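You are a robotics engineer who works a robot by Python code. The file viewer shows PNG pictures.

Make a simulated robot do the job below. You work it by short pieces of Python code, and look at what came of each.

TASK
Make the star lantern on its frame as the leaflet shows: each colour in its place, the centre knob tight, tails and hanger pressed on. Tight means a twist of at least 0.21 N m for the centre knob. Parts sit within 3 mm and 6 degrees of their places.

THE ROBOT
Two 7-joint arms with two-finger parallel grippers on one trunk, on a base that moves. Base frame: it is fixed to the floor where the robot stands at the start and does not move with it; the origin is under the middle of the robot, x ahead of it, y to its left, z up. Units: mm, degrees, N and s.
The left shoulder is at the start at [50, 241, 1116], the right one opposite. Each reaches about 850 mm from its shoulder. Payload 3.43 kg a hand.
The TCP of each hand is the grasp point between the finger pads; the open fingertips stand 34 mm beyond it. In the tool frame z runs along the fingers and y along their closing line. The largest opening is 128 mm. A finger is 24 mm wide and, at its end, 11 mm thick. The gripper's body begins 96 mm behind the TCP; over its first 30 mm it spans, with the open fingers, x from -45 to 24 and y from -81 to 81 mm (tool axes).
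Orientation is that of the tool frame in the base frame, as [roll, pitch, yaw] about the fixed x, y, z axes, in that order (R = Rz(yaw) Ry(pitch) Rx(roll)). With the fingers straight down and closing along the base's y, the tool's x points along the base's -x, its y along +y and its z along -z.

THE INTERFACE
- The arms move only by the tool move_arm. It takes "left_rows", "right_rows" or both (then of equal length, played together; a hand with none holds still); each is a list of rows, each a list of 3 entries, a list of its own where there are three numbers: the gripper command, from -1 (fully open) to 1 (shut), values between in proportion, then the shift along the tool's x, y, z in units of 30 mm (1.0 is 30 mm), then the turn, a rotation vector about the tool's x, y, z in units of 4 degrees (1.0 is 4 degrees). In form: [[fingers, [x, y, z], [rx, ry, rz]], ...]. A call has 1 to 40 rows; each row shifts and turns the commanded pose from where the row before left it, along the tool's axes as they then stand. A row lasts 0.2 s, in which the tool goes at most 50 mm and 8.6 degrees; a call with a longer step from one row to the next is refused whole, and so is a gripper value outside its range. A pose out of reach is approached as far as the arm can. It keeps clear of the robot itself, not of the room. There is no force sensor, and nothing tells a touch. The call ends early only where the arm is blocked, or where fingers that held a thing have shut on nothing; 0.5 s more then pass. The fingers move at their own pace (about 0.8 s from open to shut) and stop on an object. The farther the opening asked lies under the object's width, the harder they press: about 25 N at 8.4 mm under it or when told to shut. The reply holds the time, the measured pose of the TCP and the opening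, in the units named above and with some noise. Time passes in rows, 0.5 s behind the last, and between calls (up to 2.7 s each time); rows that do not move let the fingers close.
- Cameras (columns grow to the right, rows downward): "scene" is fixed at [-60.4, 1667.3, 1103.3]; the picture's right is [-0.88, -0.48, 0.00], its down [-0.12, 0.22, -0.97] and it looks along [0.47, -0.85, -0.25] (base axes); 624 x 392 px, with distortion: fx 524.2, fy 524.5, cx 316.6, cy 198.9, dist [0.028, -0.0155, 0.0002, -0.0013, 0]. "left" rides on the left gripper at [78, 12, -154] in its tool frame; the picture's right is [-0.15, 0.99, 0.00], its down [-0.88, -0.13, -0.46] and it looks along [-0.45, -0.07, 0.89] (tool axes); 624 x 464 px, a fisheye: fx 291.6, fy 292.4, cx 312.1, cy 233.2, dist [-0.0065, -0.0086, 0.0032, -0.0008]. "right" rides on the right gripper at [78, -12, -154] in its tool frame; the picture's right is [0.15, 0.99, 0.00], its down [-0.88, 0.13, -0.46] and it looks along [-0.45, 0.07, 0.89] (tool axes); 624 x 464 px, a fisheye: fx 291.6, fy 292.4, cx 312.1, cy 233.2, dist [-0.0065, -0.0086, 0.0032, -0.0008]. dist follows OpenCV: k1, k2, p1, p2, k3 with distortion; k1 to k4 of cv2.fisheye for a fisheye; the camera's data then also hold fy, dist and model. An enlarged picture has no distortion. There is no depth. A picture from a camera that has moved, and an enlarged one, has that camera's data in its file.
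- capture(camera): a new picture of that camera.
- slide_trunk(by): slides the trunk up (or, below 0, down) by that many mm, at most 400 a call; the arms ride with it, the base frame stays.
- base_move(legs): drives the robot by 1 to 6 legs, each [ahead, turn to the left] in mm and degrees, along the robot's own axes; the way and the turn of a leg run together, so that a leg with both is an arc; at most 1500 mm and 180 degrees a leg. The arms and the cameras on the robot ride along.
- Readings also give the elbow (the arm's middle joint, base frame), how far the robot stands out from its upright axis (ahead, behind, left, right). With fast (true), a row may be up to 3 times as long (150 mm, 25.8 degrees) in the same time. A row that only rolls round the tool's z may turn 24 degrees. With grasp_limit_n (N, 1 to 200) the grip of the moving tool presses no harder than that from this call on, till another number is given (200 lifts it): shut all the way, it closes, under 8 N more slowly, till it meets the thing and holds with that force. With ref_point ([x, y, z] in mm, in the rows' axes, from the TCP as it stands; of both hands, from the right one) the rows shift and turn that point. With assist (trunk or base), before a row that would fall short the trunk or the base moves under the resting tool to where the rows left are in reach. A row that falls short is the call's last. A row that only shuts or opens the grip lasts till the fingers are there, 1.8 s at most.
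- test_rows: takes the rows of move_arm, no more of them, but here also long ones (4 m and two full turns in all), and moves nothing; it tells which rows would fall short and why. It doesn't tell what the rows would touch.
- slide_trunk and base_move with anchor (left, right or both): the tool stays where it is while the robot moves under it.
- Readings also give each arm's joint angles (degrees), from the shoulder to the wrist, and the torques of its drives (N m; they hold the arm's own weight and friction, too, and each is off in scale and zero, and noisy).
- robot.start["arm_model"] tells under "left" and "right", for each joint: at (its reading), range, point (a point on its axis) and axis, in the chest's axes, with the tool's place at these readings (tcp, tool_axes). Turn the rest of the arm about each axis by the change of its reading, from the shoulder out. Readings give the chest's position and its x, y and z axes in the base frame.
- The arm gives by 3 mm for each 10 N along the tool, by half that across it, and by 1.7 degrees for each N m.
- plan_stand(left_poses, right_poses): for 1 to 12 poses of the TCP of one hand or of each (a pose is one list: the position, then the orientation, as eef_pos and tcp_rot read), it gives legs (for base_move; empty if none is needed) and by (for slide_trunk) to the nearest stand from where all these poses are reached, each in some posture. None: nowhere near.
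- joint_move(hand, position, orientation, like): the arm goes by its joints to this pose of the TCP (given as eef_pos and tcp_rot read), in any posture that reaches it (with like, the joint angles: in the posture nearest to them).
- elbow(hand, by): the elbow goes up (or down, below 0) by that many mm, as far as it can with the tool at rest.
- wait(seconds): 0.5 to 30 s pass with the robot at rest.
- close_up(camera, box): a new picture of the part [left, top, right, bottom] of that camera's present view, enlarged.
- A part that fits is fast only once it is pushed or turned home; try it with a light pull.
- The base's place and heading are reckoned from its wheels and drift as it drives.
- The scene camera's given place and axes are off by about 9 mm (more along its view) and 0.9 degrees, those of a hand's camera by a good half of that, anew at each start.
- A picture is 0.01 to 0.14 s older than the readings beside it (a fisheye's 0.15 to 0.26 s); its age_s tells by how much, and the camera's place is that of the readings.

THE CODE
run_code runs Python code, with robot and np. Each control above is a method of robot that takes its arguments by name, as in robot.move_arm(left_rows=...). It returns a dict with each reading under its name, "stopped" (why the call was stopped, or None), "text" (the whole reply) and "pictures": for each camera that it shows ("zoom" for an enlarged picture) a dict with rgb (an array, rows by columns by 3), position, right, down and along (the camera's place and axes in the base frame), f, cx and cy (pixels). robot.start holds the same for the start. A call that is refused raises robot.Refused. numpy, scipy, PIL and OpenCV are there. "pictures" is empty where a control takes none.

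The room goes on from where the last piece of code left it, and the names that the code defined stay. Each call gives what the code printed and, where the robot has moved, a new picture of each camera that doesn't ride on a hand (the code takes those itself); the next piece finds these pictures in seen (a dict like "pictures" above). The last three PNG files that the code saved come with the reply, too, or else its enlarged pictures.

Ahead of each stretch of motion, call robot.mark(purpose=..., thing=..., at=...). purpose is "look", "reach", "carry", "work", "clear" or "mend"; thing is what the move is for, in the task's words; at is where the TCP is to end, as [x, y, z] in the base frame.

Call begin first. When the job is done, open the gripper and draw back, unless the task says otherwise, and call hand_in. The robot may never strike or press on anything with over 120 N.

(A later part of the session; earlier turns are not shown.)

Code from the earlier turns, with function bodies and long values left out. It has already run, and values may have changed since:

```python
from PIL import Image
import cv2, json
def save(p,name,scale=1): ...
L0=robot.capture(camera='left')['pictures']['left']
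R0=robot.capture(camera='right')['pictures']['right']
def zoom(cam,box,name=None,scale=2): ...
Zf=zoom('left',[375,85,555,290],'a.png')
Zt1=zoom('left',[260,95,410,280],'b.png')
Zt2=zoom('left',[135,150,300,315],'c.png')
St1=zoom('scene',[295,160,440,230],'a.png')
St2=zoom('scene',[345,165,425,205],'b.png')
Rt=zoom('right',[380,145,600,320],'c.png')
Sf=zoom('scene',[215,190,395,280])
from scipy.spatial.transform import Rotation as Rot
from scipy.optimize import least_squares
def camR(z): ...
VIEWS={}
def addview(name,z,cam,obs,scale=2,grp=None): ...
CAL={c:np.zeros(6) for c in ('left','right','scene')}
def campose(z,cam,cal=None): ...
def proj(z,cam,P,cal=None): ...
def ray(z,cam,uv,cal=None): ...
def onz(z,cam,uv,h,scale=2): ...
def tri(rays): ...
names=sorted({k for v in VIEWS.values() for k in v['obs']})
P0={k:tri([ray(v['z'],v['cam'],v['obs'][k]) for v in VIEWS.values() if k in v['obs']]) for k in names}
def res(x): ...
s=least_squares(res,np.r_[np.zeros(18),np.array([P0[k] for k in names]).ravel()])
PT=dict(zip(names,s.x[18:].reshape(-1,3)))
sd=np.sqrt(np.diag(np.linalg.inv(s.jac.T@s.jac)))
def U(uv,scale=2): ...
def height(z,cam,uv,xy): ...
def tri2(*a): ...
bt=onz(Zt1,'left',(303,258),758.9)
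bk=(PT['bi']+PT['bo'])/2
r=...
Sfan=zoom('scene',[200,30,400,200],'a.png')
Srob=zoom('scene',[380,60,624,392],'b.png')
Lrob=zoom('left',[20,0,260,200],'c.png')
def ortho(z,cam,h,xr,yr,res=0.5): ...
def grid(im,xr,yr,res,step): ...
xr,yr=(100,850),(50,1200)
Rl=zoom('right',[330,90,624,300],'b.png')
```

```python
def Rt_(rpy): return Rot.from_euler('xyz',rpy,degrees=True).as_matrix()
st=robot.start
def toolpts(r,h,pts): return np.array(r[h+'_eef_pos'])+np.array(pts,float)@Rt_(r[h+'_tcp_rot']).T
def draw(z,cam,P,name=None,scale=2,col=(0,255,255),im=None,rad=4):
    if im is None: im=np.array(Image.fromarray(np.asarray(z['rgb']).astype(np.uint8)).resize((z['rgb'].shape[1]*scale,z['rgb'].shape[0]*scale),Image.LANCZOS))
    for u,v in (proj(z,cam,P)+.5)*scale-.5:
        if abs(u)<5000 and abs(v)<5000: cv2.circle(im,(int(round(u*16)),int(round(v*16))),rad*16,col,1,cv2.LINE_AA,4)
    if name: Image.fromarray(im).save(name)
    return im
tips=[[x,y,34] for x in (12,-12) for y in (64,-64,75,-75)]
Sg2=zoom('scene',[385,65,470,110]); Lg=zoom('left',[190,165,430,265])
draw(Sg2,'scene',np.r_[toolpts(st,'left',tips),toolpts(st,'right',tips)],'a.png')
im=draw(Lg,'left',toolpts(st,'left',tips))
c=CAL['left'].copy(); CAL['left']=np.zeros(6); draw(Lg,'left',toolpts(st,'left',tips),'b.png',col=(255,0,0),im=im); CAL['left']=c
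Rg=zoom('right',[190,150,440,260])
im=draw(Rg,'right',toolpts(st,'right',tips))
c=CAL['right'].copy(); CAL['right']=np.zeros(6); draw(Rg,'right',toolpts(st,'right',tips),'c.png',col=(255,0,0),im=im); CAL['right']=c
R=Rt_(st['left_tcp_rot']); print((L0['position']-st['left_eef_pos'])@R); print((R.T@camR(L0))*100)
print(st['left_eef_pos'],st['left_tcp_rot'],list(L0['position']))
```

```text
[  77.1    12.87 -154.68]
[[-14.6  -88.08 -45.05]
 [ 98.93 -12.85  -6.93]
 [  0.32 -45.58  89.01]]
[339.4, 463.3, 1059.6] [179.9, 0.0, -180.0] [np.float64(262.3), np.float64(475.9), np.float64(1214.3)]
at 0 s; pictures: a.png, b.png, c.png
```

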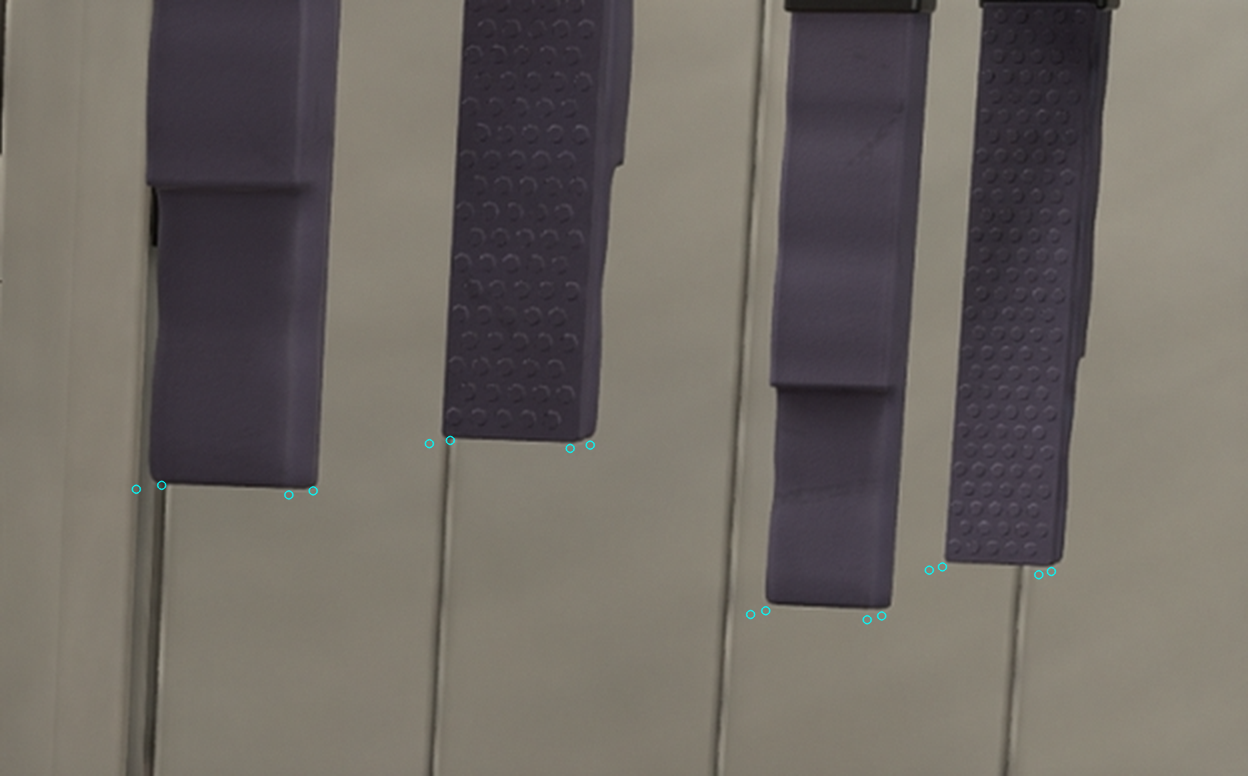

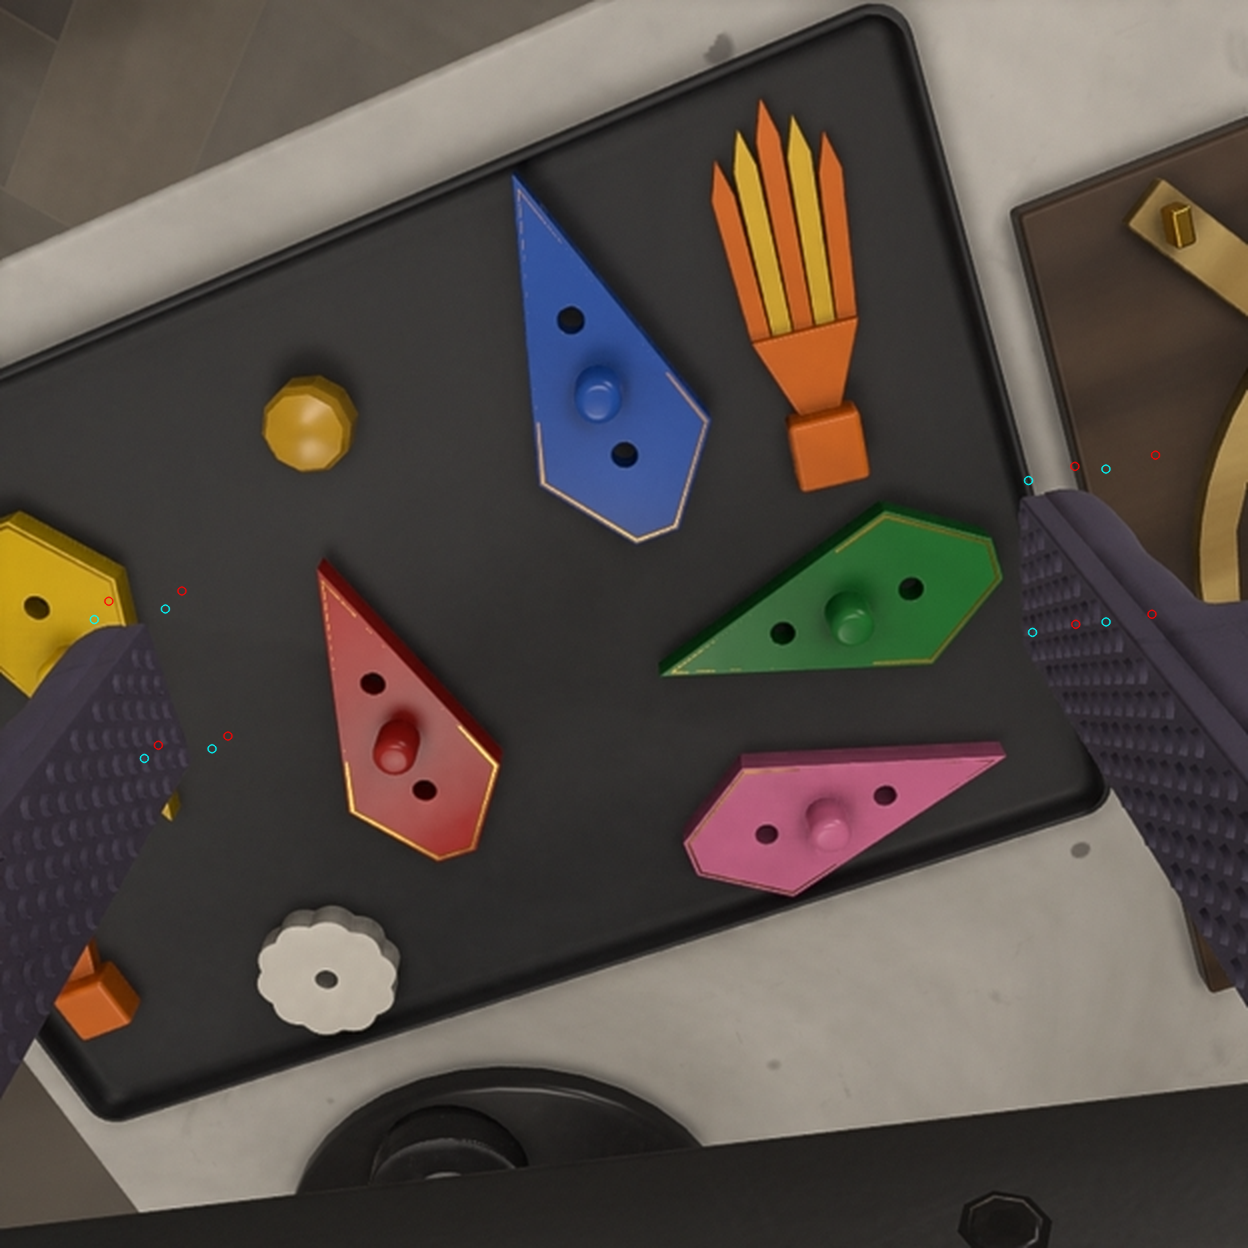

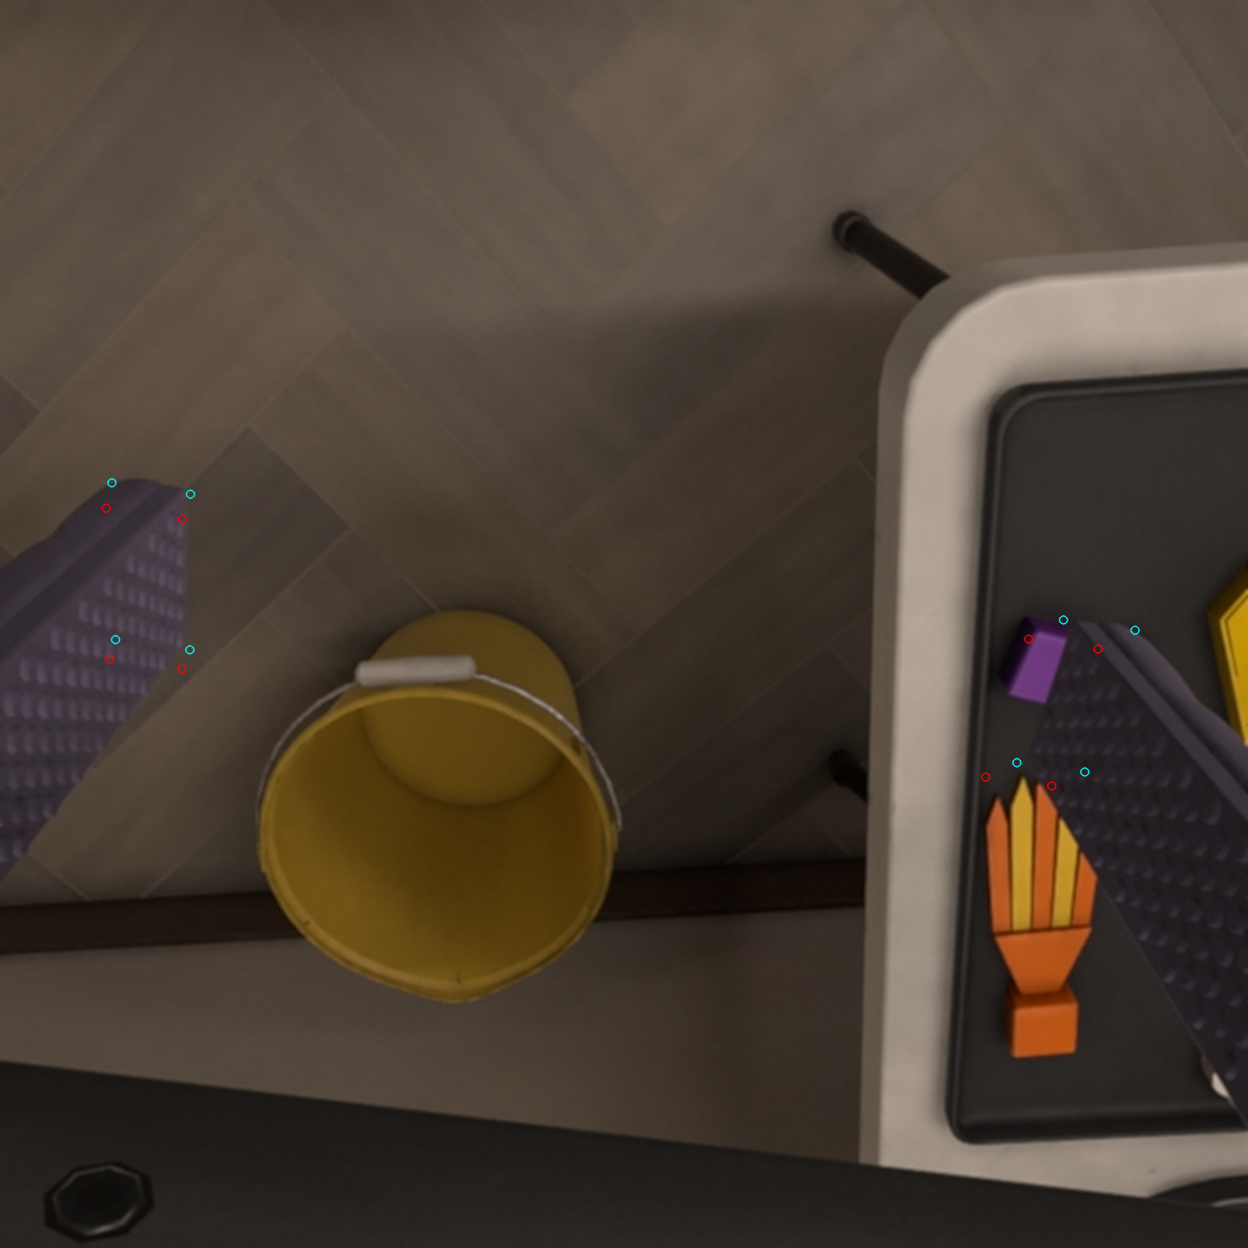

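```python
FING=[(Lg,'left','left',[[12,64,34],[-12,64,34],[12,-64,34],[-12,-64,34]],[(1019,496),(1021,648),(142,624),(190,765)],1.5),
(Rg,'right','right',[[12,-64,34],[-12,-64,34],[12,64,34],[-12,64,34]],[(186,488),(186,645),(1080,621),(1031,768)],1.5),
(Sg2,'scene','left',[[12,64,34],[-12,-64,34]],[(318,487),(443,438)],1.5),
(Sg2,'scene','right',[[12,64,34],[-12,-64,34]],[(890,607),(945,562)],1.5)]
def res2(x):
    cal={c:x[6*i:6*i+6] for i,c in enumerate(('left','right','scene'))}
    r=list(res(x))
    for z,cam,h,P,uv,sg in FING:
        r+=list(((proj(z,cam,toolpts(st,h,P),cal)-np.array([U(u) for u in uv]))/sg).ravel())
    return np.array(r)
s=least_squares(res2,s.x); print(s.cost,s.fun[-24:])
for i,c in enumerate(('left','right','scene')): CAL[c]=s.x[6*i:6*i+6]; print(c,CAL[c])
PT=dict(zip(names,s.x[18:].reshape(-1,3)))
sd=np.sqrt(np.diag(np.linalg.inv(s.jac.T@s.jac))); print(sd[:21])
for k in names: print(k,PT[k])
for c in 'bgpry':
    d=PT[c+'o']-PT[c+'i']; e=PT['P'+c+'o']-PT['P'+c+'i']
    print(c,np.array([np.linalg.norm(d),np.degrees(np.arctan2(d[1],d[0])),np.linalg.norm(e),np.degrees(np.arctan2(e[1],e[0])),np.linalg.norm((PT['P'+c+'i']-PT['sc'])[:2])]))
print('leg foot',onz(Rg,'right',(850,230),0),onz(Rg,'right',(843,768),0),'other furniture',onz(Rl,'right',(1118,97),0),'bucket',onz(Rg,'right',(468,700),0))
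print('knee',onz(Lrob,'left',(1045,975),400),onz(Lrob,'left',(835,1010),400),'wheel',onz(Lrob,'left',(1105,800),100),onz(Lrob,'left',(1110,888),100),onz(Lrob,'left',(1055,697),100))
print('hip',tri2((Lrob,'left',(715,428)),(Srob,'scene',(1146,399))),'knee',tri2((Lrob,'left',(1031,912)),(Srob,'scene',(931,580))))
poses=[[*p,180,0,180] for p in ([453,761,840],[614,795,805],[302,826,805],[590,304,785],[590,200,785],[448,160,785],[459,828,815])]
print(robot.plan_stand(left_poses=poses))
```

```text
55.03408190633625 [-1.34  0.12 -0.66 -0.13  2.06 -0.52  1.88 -1.01  0.62  0.26  0.29  0.85 -1.35 -0.79 -1.17 -1.48  1.02 -1.74 -1.34 -1.11  0.96 -0.52 -0.94 -0.72]
left [ 4.51 -4.97 -5.69 -0.36  0.53  0.48]
right [-4.28  1.07  9.48 -0.33  0.12 -0.15]
scene [ 4.48  1.33 -5.88 -0.45  0.19 -0.27]
[0.49 0.46 0.46 0.09 0.11 0.06 0.32 0.36 0.58 0.08 0.06 0.06 1.29 1.26 2.99 0.05 0.06 0.07 0.64 1.05 0.63]
Pbi [424.14 731.95 777.85]
Pbo [392.2  696.22 777.77]
Pgi [412.37 783.04 777.57]
Pgo [368.59 801.86 777.84]
Ppi [475.34 727.47 777.7 ]
Ppo [499.83 686.03 777.68]
Pri [496.   775.29 777.76]
Pro [542.67 785.49 777.52]
Pyi [456.88 809.22 777.62]
Pyo [461.74 856.82 777.71]
bi [392.97 461.38 754.93]
bo [346.33 451.21 754.89]
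gi [456.85 554.79 754.99]
go [467.23 507.94 754.95]
pi [551.21 492.8  754.88]
po [541.01 539.92 754.9 ]
ri [511.28 365.88 754.89]
ro [464.27 356.91 754.83]
sA [275.02 509.6  739.19]
sB [588.85 618.57 739.1 ]
sC [718.7  924.87 739.2 ]
sD [387.08 930.39 739.02]
sc [452.79 765.62 798.16]
w [593.32 306.26 754.47]
yi [416.55 246.09 754.89]
yo [463.52 256.24 754.93]
b [  47.73 -167.7    47.93 -131.8    44.21]
g [ 47.98 -77.51  47.65 156.74  44.02]
p [ 48.21 102.22  48.14 -59.42  44.32]
r [  47.87 -169.19   47.77   12.33   44.28]
y [48.05 12.19 47.85 84.17 43.79]
leg foot [377.83 207.97   0.  ] [860.34 316.36   0.  ] other furniture [-692.2  1075.74    0.  ] bucket [842.54 -56.5    0.  ]
knee [185.17 180.59 400.  ] [182.98 -75.8  400.  ] wheel [-35.97 230.22 100.  ] [ 64.68 205.88 100.  ] [-149.92  197.45  100.  ]
hip (array([-76.11, 193.49, 675.17]), [np.float64(0.02), np.float64(0.02)]) knee (array([126.5 , 188.66, 403.95]), [np.float64(1.51), np.float64(1.51)])
{'stopped': None, 'text': 'legs: [[0.0, 76.0], [309.2, 0.0], [0.0, -106.0]]\nby: 100.0', 'legs': [[0.0, 76.0], [309.2, 0.0], [0.0, -106.0]], 'by': 100.0, 'pictures': {}}
at 0 s; pictures: scene
```

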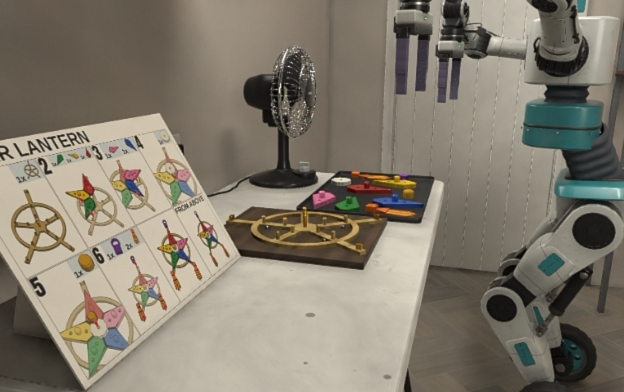

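```python
def res3(x):
    r=res2(x); n0=sum(2*len(v['obs']) for v in VIEWS.values()); r[n0:n0+18]*=0.55; return r
s=least_squares(res3,s.x); print(s.cost)
for i,c in enumerate(('left','right','scene')): CAL[c]=s.x[6*i:6*i+6]; print(c,CAL[c])
PT=dict(zip(names,s.x[18:].reshape(-1,3))); print({k:PT[k] for k in ('sc','w','sA','gi','go')})
A0=np.radians(12.3); eu=np.array([np.cos(A0),np.sin(A0),0]); ev=np.array([-np.sin(A0),np.cos(A0),0]); ez=np.array([0,0,1.])
uv_=lambda p: np.array([p@eu,p@ev,p[2]])
zt=PT['sA'][2]
pts=[onz(Sfan,'scene',p,zt) for p in ((548,722),(450,715),(640,717))]+[onz(Lg,'left',p,zt+3) for p in ((500,1067),(300,1195),(700,1145),(380,1100),(620,1090))]
print(np.array(pts))
f=least_squares(lambda c:[np.hypot(p[0]-c[0],p[1]-c[1])-c[2] for p in pts],[750,350,95]); print(f.x,f.fun,uv_(np.r_[f.x[:2],0]))
print('fan switch',tri2((Sfan,'scene',(643,640)),(Lg,'left',(450,1185))))
vf=np.r_[f.x[:2],0]@ev
for nm,p in (('pole',(547,560)),('front',(670,287)),('front edge',(698,287)),('top',(598,66)),('bot',(590,497))):
    o,d=ray(Sfan,'scene',U(p)); t=(vf-o@ev)/(d@ev); print(nm,uv_(o+t*d))
o,d=ray(Srob,'scene',U((132,125))); lc=tri2((Sf,'scene',(178,539)),(Zf,'left',(845,768)))[0]; t=(lc@ev-o@ev)/(d@ev); print('leaflet',uv_(lc),uv_(o+t*d))
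xr,yr=(-1200,1000),(-1200,1600)
Image.fromarray(grid(ortho(L0,'left',0,xr,yr,2.5),xr,yr,2.5,200)).save('a.png')
Image.fromarray(grid(ortho(R0,'right',0,xr,yr,2.5),xr,yr,2.5,200)).save('b.png')
Sr=zoom('scene',[464,0,624,100]); Sr2=zoom('scene',[404,0,624,392],'c.png')
```

```text
43.45159869102594
left [ 4.27 -5.05 -5.85 -0.36  0.59  0.47]
right [-4.41  0.94  9.78 -0.36  0.15 -0.16]
scene [ 4.52  1.66 -7.77 -0.44  0.17 -0.27]
{'sc': array([452.82, 766.33, 797.98]), 'w': array([593.58, 306.59, 754.26]), 'sA': array([274.97, 509.85, 738.91]), 'gi': array([456.96, 555.21, 754.74]), 'go': array([467.35, 508.32, 754.71])}
[[720.37 425.81 738.91]
 [784.39 441.19 738.91]
 [676.71 385.42 738.91]
 [661.54 365.14 741.91]
 [722.23 258.9  741.91]
 [721.09 446.07 741.91]
 [671.74 308.82 741.91]
 [682.97 415.14 741.91]]
[759.79 348.23  96.8 ] [-9.78 -0.64 -5.77  2.9   0.11  8.42 -0.32  5.08] [816.54 178.38   0.  ]
fan switch (array([697.77, 339.91, 776.15]), [np.float64(3.36), np.float64(3.36)])
pole [824.63 178.38 826.46]
front [ 740.46  178.38 1004.67]
front edge [ 722.11  178.38 1005.09]
top [ 787.38  178.38 1138.02]
bot [794.49 178.38 869.5 ]
leaflet [683.5  805.75 743.47] [ 833.75  805.75 1003.95]
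at 0 s; pictures: a.png, b.png, c.png
```

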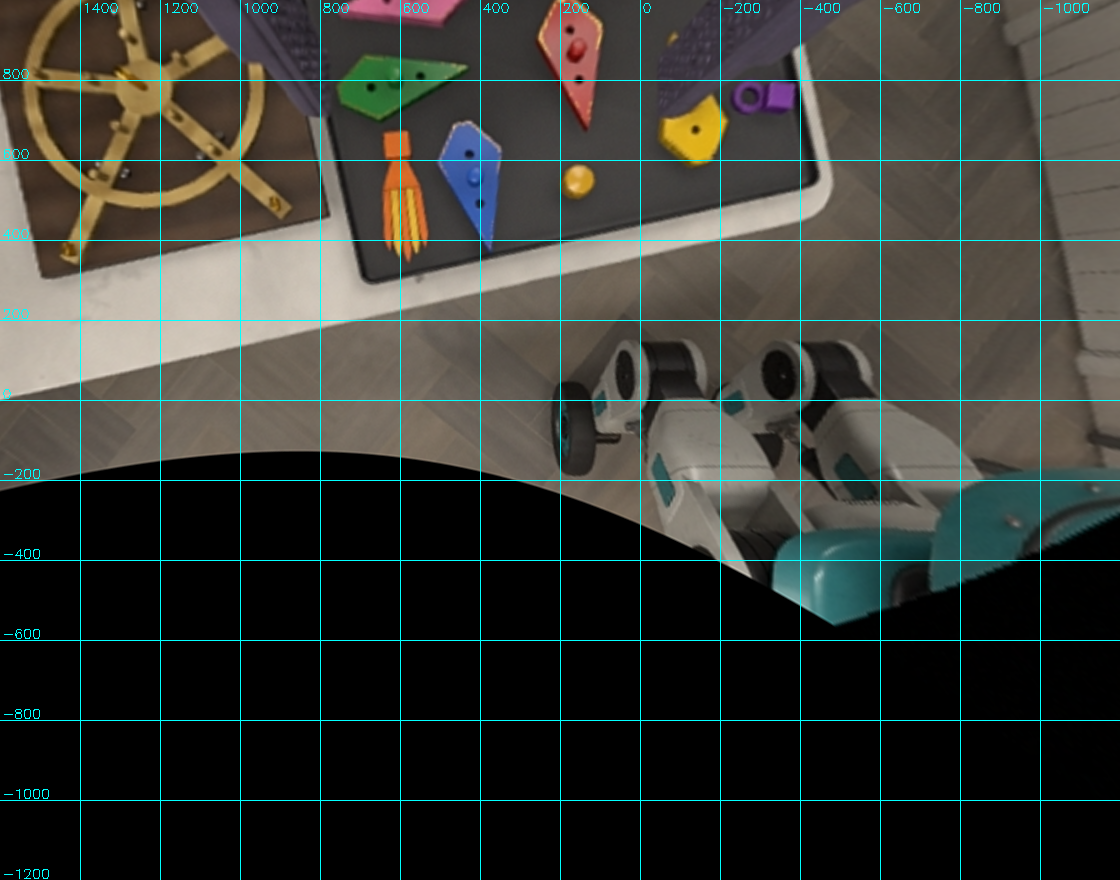

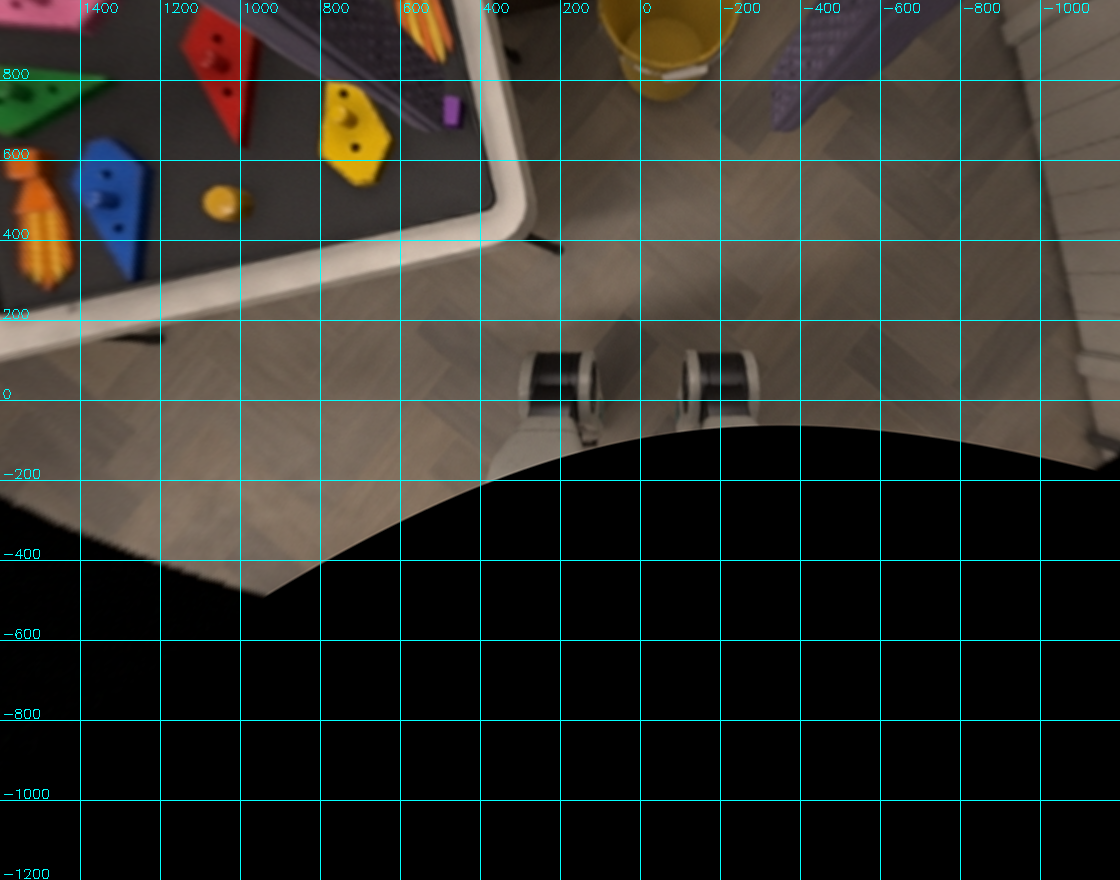

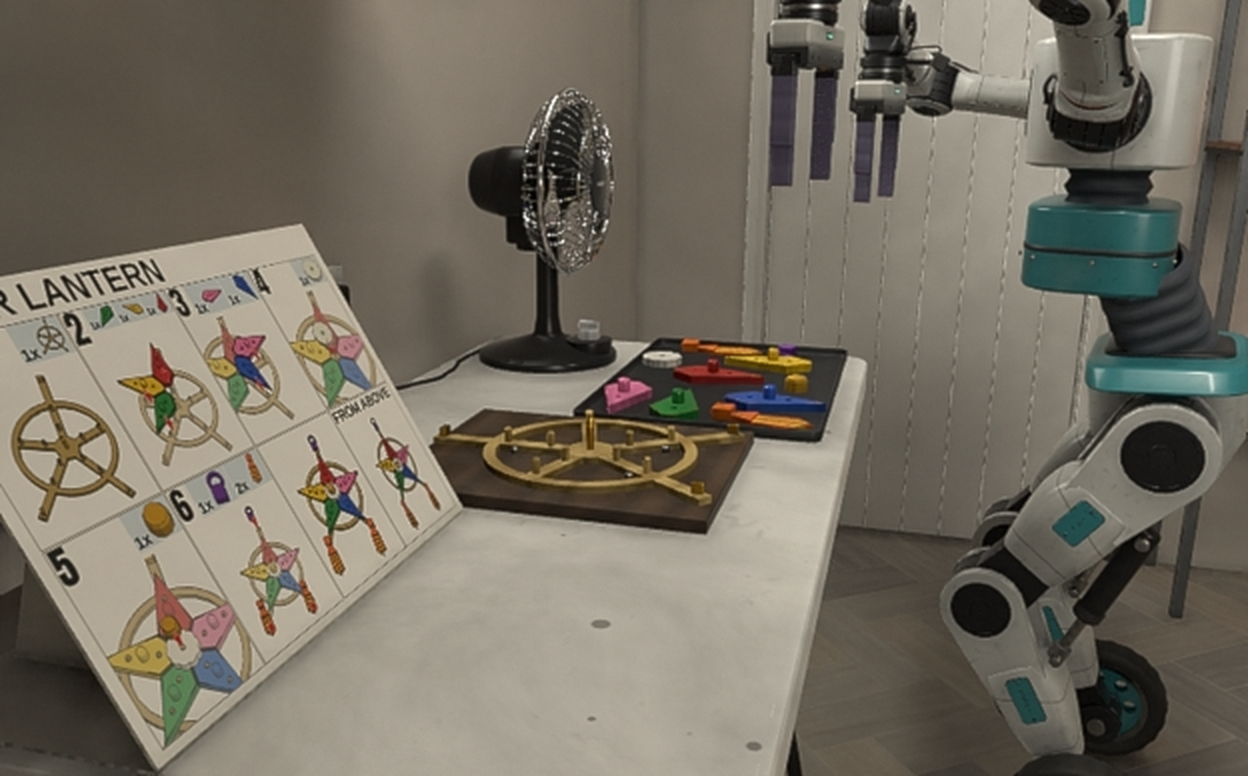

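```python
AM=st['arm_model']['left']
def fk(q,AM=AM):
    T=np.eye(4); pts=[]; axs=[]
    for i in range(7):
        a=np.array(AM['axis'][i]); a=a/np.linalg.norm(a); p=np.array(AM['point'][i])
        pts.append(T[:3,:3]@p+T[:3,3]); axs.append(T[:3,:3]@a)
        R=Rot.from_rotvec(a*np.radians(q[i]-AM['at'][i])).as_matrix(); M=np.eye(4); M[:3,:3]=R; M[:3,3]=p-R@p; T=T@M
    return T[:3,:3]@AM['tcp']+T[:3,3],T[:3,:3]@np.array(AM['tool_axes']).T,np.array(pts),np.array(axs)
def Rz(a): return Rot.from_euler('z',a,degrees=True).as_matrix()
RD=np.diag([-1.,1,-1])
def Rphi(phi): return Rz(phi)@RD
lo,hi=np.array(AM['range']).T
def ik(p,R,q0):
    def f(q):
        t,Rq,_,_=fk(q); return np.r_[(t-p),Rot.from_matrix(Rq@R.T).as_rotvec()*300,(q-(lo+hi)/2)[:6]/(hi-lo)[:6]*1.0]
    s=least_squares(f,q0,bounds=(np.r_[lo[:6],-400],np.r_[hi[:6],400])); return s.x,np.linalg.norm(s.fun[:6])
C=PT['sc'].copy()
def pol(r,a): return C[:2]+r*np.array([np.cos(np.radians(a)),np.sin(np.radians(a))])
seq=[('g',(462,532),102),('G',pol(68,156.3),-24),('y',(440,251),12),('Y',pol(68,84.3),84),('r',(488,361),11),('R',pol(68,12.3),192),('p',(546,516),102),('P',pol(68,-59.7),-60),('b',(370,456),12),('B',pol(68,228.3),48),('w',(593,306),12),('W',pol(0,0),12),('n',(366,357),12),('h',(448,160),0),('H',pol(165,12.3),12),('t1',(400,530),0),('T1',pol(165,156.3),12),('t2',(592,207),12),('T2',pol(165,228.3),12)]
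for bx,by,h,dz in ((50,252,-10,0),(10,290,-25,0)):
    print('stand',bx,by,h); q=np.array(AM['at'])
    for n,xy,phi in seq:
        p=Rz(-h)@(np.r_[xy,800]-[bx,by,1116+dz]); q0=q.copy(); q0[6]=phi
        q,e=ik(p,Rphi(phi-h),q0); print(n,q.round(0),round(e,1),'elbow',(Rz(h)@fk(q)[2][3]+[bx,by,1116+dz]).round(0))
zoom('right',[400,0,624,120],'a.png',1); zoom('left',[200,0,560,60],'b.png',1)
```

```text
stand 50 252 -10
g [-45. 119.  18. 121.  93. -54. 158.] 0.0 elbow [ 311.  722. 1213.]
G [ 35. 112. -70. 104. 103. -56. -23.] 0.0 elbow [ 140.  779. 1202.]
y [ 69.  26. -81. 109.  72. -95. 103.] 0.0 elbow [ 426.  550. 1014.]
Y [ 31. 100. -56.  83. 102. -67.  78.] 0.0 elbow [ 186.  786. 1152.]
r [ 61.  44. -70. 112.  71. -97.  84.] 0.0 elbow [ 384.  642. 1008.]
R [ 25.  86. -35.  81.  88. -80. 196.] 0.0 elbow [ 224.  779. 1091.]
p [ 49.  60. -52. 102.  72. -95. 147.] 0.0 elbow [ 320.  714. 1015.]
P [ 26.  92. -42. 100.  89. -74. -41.] 0.0 elbow [ 209.  784. 1121.]
b [ 42.  69. -59. 141.  69. -93.  89.] 0.0 elbow [ 282.  743. 1028.]
B [ 31. 109. -60. 114.  94. -58.  67.] 0.0 elbow [ 160.  781. 1193.]
w [ 65.  26. -66.  81.  66. -98.  71.] 0.0 elbow [ 422.  551. 1002.]
W [ 30. 102. -55.  98.  97. -65.  20.] 0.0 elbow [ 181.  785. 1162.]
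n [ 61.  47. -78. 135.  69. -97. 107.] 0.0 elbow [ 374.  656. 1009.]
h [ 70.   9. -81.  92.  70. -96.  91.] 0.0 elbow [ 433.  459. 1011.]
H [ 48.  55. -18.  46.  49. -98.  -5.] 0.0 elbow [ 332.  702. 1009.]
t1 [ 29.  83. -45. 134.  74. -83.  59.] 0.0 elbow [ 231.  775. 1077.]
T1 [ 40. 124. -86. 107. 109. -47.  -1.] 0.0 elbow [  89.  762. 1236.]
t2 [ 67.   8. -65.  66.  60. -98.  72.] 0.0 elbow [ 429.  457. 1002.]
T2 [ 27. 115. -62. 135.  84. -52.  50.] 0.0 elbow [ 147.  772. 1224.]
stand 10 290 -25
g [ 24.  94. -43. 125.  82. -72. 161.] 0.0 elbow [ 297.  765. 1131.]
G [ 41. 126. -88. 107. 110. -46. -25.] 0.0 elbow [ 171.  772. 1240.]
y [ 64.  38. -74. 111.  71. -96. 106.] 0.0 elbow [ 442.  550. 1009.]
Y [ 42. 115. -83.  88. 114. -55.  76.] 0.0 elbow [ 213.  781. 1200.]
r [ 53.  57. -60. 115.  71. -96.  88.] 0.0 elbow [ 402.  648. 1012.]
R [ 36. 106. -68.  86. 107. -61. 195.] 0.0 elbow [ 254.  776. 1177.]
p [ 34.  76. -41. 106.  78. -87. 152.] 0.0 elbow [ 338.  732. 1054.]
P [ 34. 111. -66. 105. 101. -57. -40.] 0.0 elbow [ 242.  775. 1197.]
b [ 28.  83. -47. 143.  71. -84.  96.] 0.0 elbow [ 319.  749. 1076.]
B [ 35. 123. -78. 118. 100. -46.  67.] 0.0 elbow [ 195.  769. 1242.]
w [ 60.  40. -59.  84.  67. -98.  74.] 0.0 elbow [ 437.  561. 1002.]
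W [ 39. 117. -78. 102. 107. -52.  19.] 0.0 elbow [ 211.  777. 1215.]
n [ 52.  58. -69. 137.  69. -96. 112.] 0.0 elbow [ 397.  655. 1012.]
h [ 68.  22. -76.  94.  70. -97.  93.] 0.0 elbow [ 447.  459. 1008.]
H [ 14.  75.  -4.  55.  72. -90.   4.] 0.0 elbow [ 320.  741. 1041.]
t1 [ -33.   61.   27.  137.   67. -101.   56.] 0.0 elbow [218. 764. 988.]
T1 [ -44.   26.   82.  110.   54. -115.  -12.] 0.0 elbow [ 55. 706. 920.]
t2 [ 65.  23. -60.  70.  61. -99.  76.] 0.0 elbow [ 445.  467. 1000.]
T2 [ 27. 128. -76. 138.  84. -37.  55.] 0.0 elbow [ 197.  751. 1276.]
at 0 s; pictures: a.png, b.png
```

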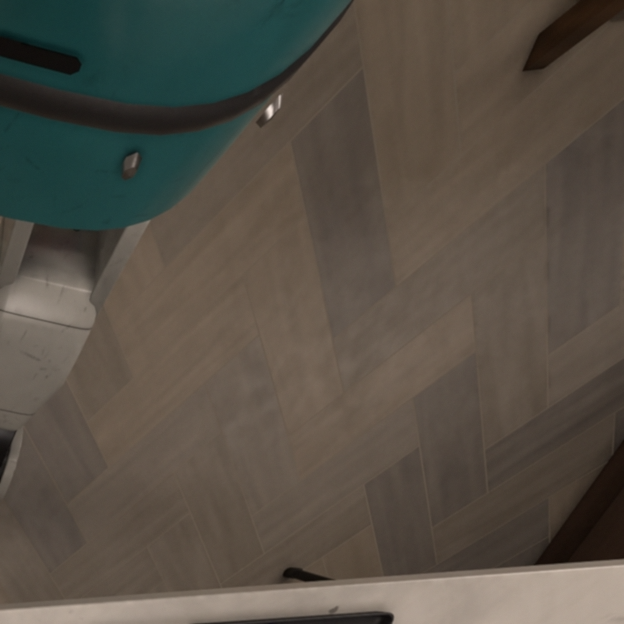

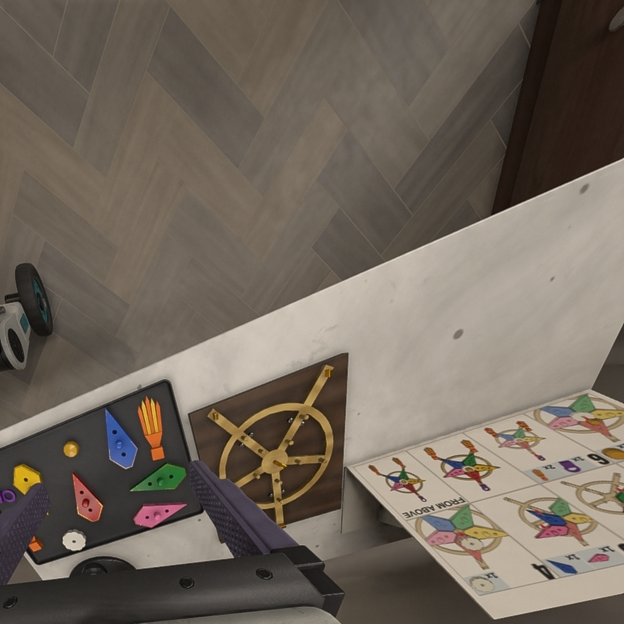

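```python
xr,yr=(-1200,600),(-600,1600)
Image.fromarray(grid(np.maximum(ortho(Lrob,'left',0,xr,yr,2.5),ortho(Rl,'right',0,xr,yr,2.5)),xr,yr,2.5,200)).save('a.png')
from scipy.spatial.transform import Slerp
from scipy.ndimage import gaussian_filter1d
S=dict(st); LOG=[]
def upd(r):
    for k,v in r.items():
        if k not in('pictures',): S[k]=v
    LOG.append({k:v for k,v in r.items() if k!='pictures'}); return r
def pose(h='left'): return np.array(S[h+'_eef_pos'],float),Rt_(S[h+'_tcp_rot'])
def gcmd(gap): return float(np.clip(1-2*gap/128.,-1,1))
def rows_from(p0,R0,Ps,Rs,gs):
    rows=[];p,R=p0,R0
    for q,Q,g in zip(Ps,Rs,gs):
        rows.append([float(g),[float(v) for v in R.T@(q-p)/30],[float(v) for v in np.degrees(Rot.from_matrix(R.T@Q).as_rotvec())/4]]); p,R=q,Q
    return rows
def phi_of(R): return np.degrees(np.arctan2(-R[1,0],-R[0,0]))
def plan(p0,R0,wps,g0,g1=None,v=40,w=8,blend=14,gwin=(0,1),tilt=None):
    # wps: list of (x,y,z,dphi since the start); corners rounded, eased at both ends
    W=np.array([[*p0,0]]+[list(x) for x in wps],float); k=v/w
    seg=np.maximum(np.linalg.norm(np.diff(W[:,:3],axis=0),axis=1),np.abs(np.diff(W[:,3]))*k)+1e-6
    s=np.r_[0,np.cumsum(seg)]; n=max(int(s[-1]*2),20); ss=np.linspace(0,s[-1],n)
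    D=np.c_[[np.interp(ss,s,W[:,i]) for i in range(4)]].T
    if blend and len(W)>2:
        m=n-1; E=np.r_[2*D[0]-D[m:0:-1],D,2*D[-1]-D[-2::-1]]; D=gaussian_filter1d(E,blend/(ss[1]),axis=0)[m:m+n]
    d=np.r_[0,np.cumsum(np.maximum(np.linalg.norm(np.diff(D[:,:3],axis=0),axis=1),np.abs(np.diff(D[:,3]))*k))]+np.arange(n)*1e-9
    N=1
    while True:
        wt=np.minimum(1,np.minimum(np.arange(1,N+1)/2.5,np.arange(N,0,-1)/3.))
        if (wt/wt.sum()).max()*d[-1]<=v*wt.max(): break
        N+=1
    t=np.cumsum(wt)/wt.sum(); X=np.c_[[np.interp(t*d[-1],d,D[:,i]) for i in range(4)]].T; X[-1]=W[-1]
    ph0=phi_of(R0); e0=Rot.from_matrix(R0@Rphi(ph0).T).as_rotvec(); e1=np.zeros(3) if tilt is None else np.radians(tilt)
    Rs=[Rot.from_rotvec(e0*(1-ti)+e1*ti).as_matrix()@Rphi(ph0+x[3]) for ti,x in zip(t,X)]
    g1=g0 if g1 is None else g1
    gs=[g0 if ti<gwin[0] else g1 for ti in t]
    return rows_from(p0,R0,X[:,:3],Rs,gs)
def show(h='left'):
    p,R=pose(h); print('t',S['time'],'stop',S['stopped'],p,S[h+'_tcp_rot'],'phi %.1f'%phi_of(R),'gap',S[h+'_finger_gap'],'\n q',S[h+'_joint angles'],'tq',S[h+'_joint torques'],'elbow',S[h+'_elbow'],'chest',S['chest position'],S['robot x, y, heading'])
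p,R=pose('right'); rr=plan(p,R,[(330,-330,1008,-40)],-1); print(len(rr)); print(robot.test_rows(right_rows=rr))
```

```text
11
{'stopped': None, 'text': 'every row is in reach', 'every row is in reach': '', 'pictures': {}}
at 0 s; pictures: scene, a.png
```

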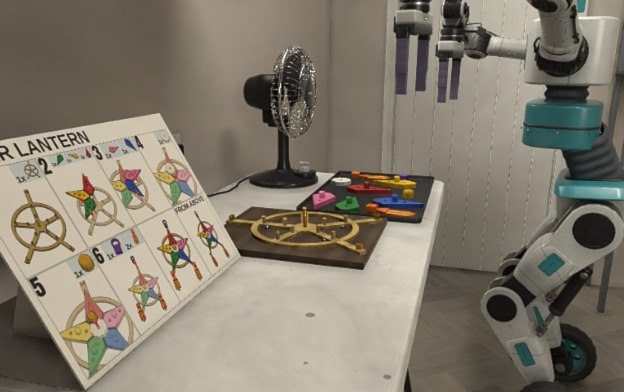

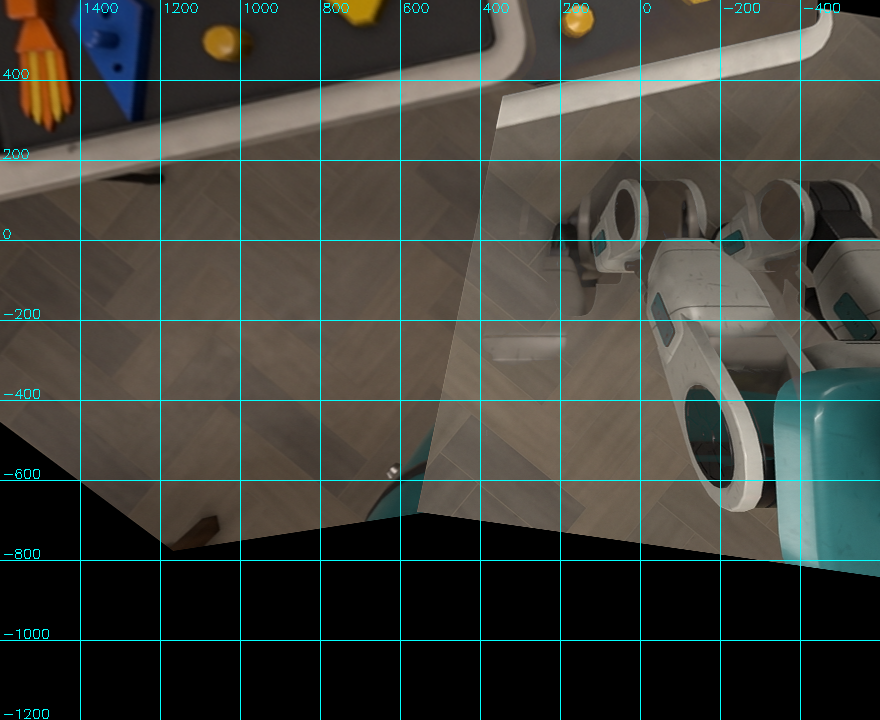

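```python
robot.mark(purpose='reach',thing='green point',at=[446,647,1060])
r=upd(robot.base_move(legs=[[0,82],[255,0],[0,-92]])); print(r['text'])
L1=robot.capture(camera='left')['pictures']['left']; save(L1,'l.png',2)
```

```text
time: 9.1
left_eef_pos: [442.2, 650.8, 1059.0]
left_tcp_rot: [180.0, -0.2, 170.2]
left_finger_gap: 127.9
left_joint angles: [8.6, 112.5, 7.1, 103.9, 115.8, -99.4, 15.7]
left_joint torques: [4.56, 8.81, 5.84, -3.19, -0.14, -0.02, -0.19]
left_elbow: [170.2, 762.0, 1237.5]
right_eef_pos: [396.2, 198.5, 1008.6]
right_tcp_rot: [179.9, -0.1, 170.2]
right_finger_gap: 127.9
right_joint angles: [95.1, 9.6, -71.9, 98.4, -81.9, 107.8, -89.1]
right_joint torques: [10.8, 1.51, 6.15, -1.33, 0.05, 0.05, 0.16]
right_elbow: [331.8, -79.8, 1147.9]
trunk travel left (down, up): [-287.0, 114.0]
robot x, y, heading: [28.9, 254.7, -10.0]
stands out: [423.0, 280.0, 593.0, 330.0]
chest position: [28.8, 252.2, 1114.8]
chest axes: [[0.985, -0.1724, -0.0001], [0.1724, 0.985, 0.0001], [0.0001, -0.0001, 1.0]]
at 9 s; pictures: scene, l.png
```

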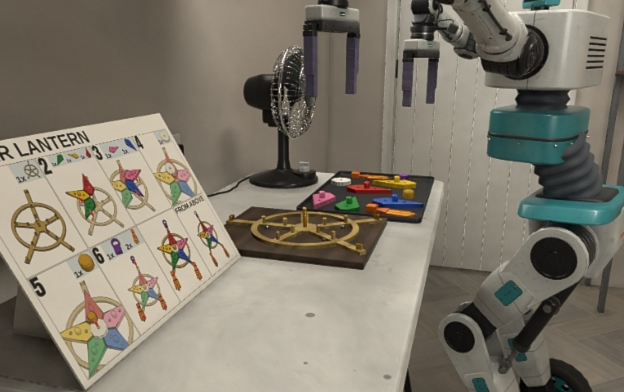

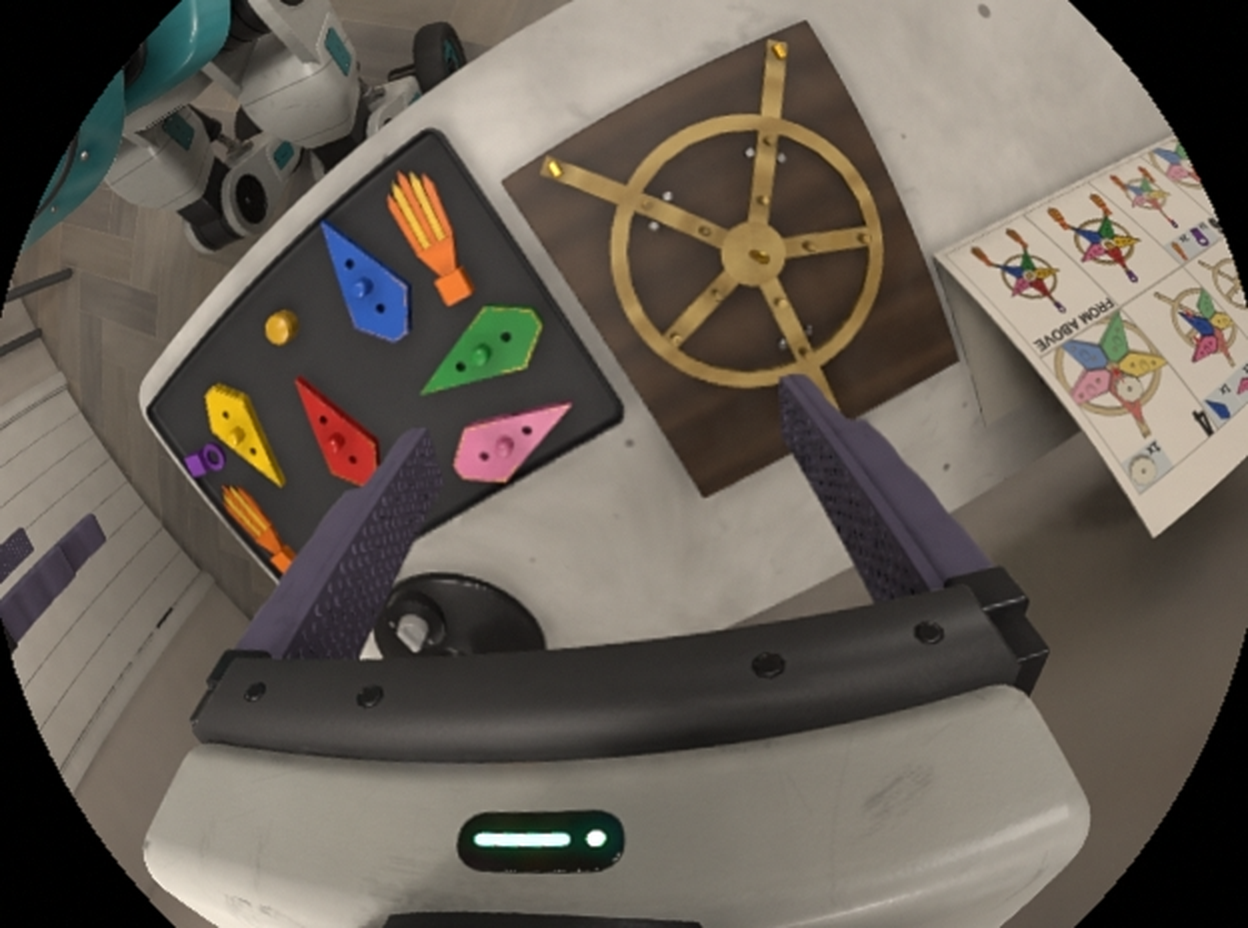

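```python
def fish(z,cam,P):
    p,R=campose(z,cam); q=(np.atleast_2d(P)-p)@R; r=np.hypot(q[:,0],q[:,1])+1e-9; th=np.arctan2(r,q[:,2]); k=z['dist']
    td=th*(1+k[0]*th**2+k[1]*th**4+k[2]*th**6+k[3]*th**8); return np.c_[z['f']*td*q[:,0]/r+z['cx'],z['fy']*td*q[:,1]/r+z['cy']]
def look(P,half,name=None,cam='left',scale=2):
    z=robot.capture(camera=cam)['pictures'][cam]; P=np.array(P,float)
    ring=P+half*np.array([[np.cos(a),np.sin(a),0] for a in np.linspace(0,6.28,13)]+[[0,0,.5],[0,0,-.5]])
    uv=fish(z,cam,ring) if cam!='scene' else proj(z,cam,ring); H,W=z['rgb'].shape[:2]
    b=[max(0,uv[:,0].min()),max(0,uv[:,1].min()),min(W,uv[:,0].max()),min(H,uv[:,1].max())]
    z=zoom(cam,[int(round(x)) for x in b],name,scale); z['S']={k:S[k] for k in ('left_eef_pos','left_tcp_rot','left_finger_gap','left_joint angles','time','chest position')}; return z
PINS=[k for k in names if k[0]=='P']; HOLES=[k for k in names if k[0] in 'bgpry']
F1=look([*C[:2],775],105); T1=look([460,500,755],130); F1w=look([*C[:2],775],180); T1b=look([480,260,755],130)
draw(F1,'left',np.array([PT[k] for k in PINS+['sc']]),'a.png'); draw(T1,'left',np.array([PT[k] for k in HOLES]),'b.png');draw(T1b,'left',np.array([PT[k] for k in HOLES]),'c.png');
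```

```text
at 9 s; pictures: a.png, b.png, c.png
```

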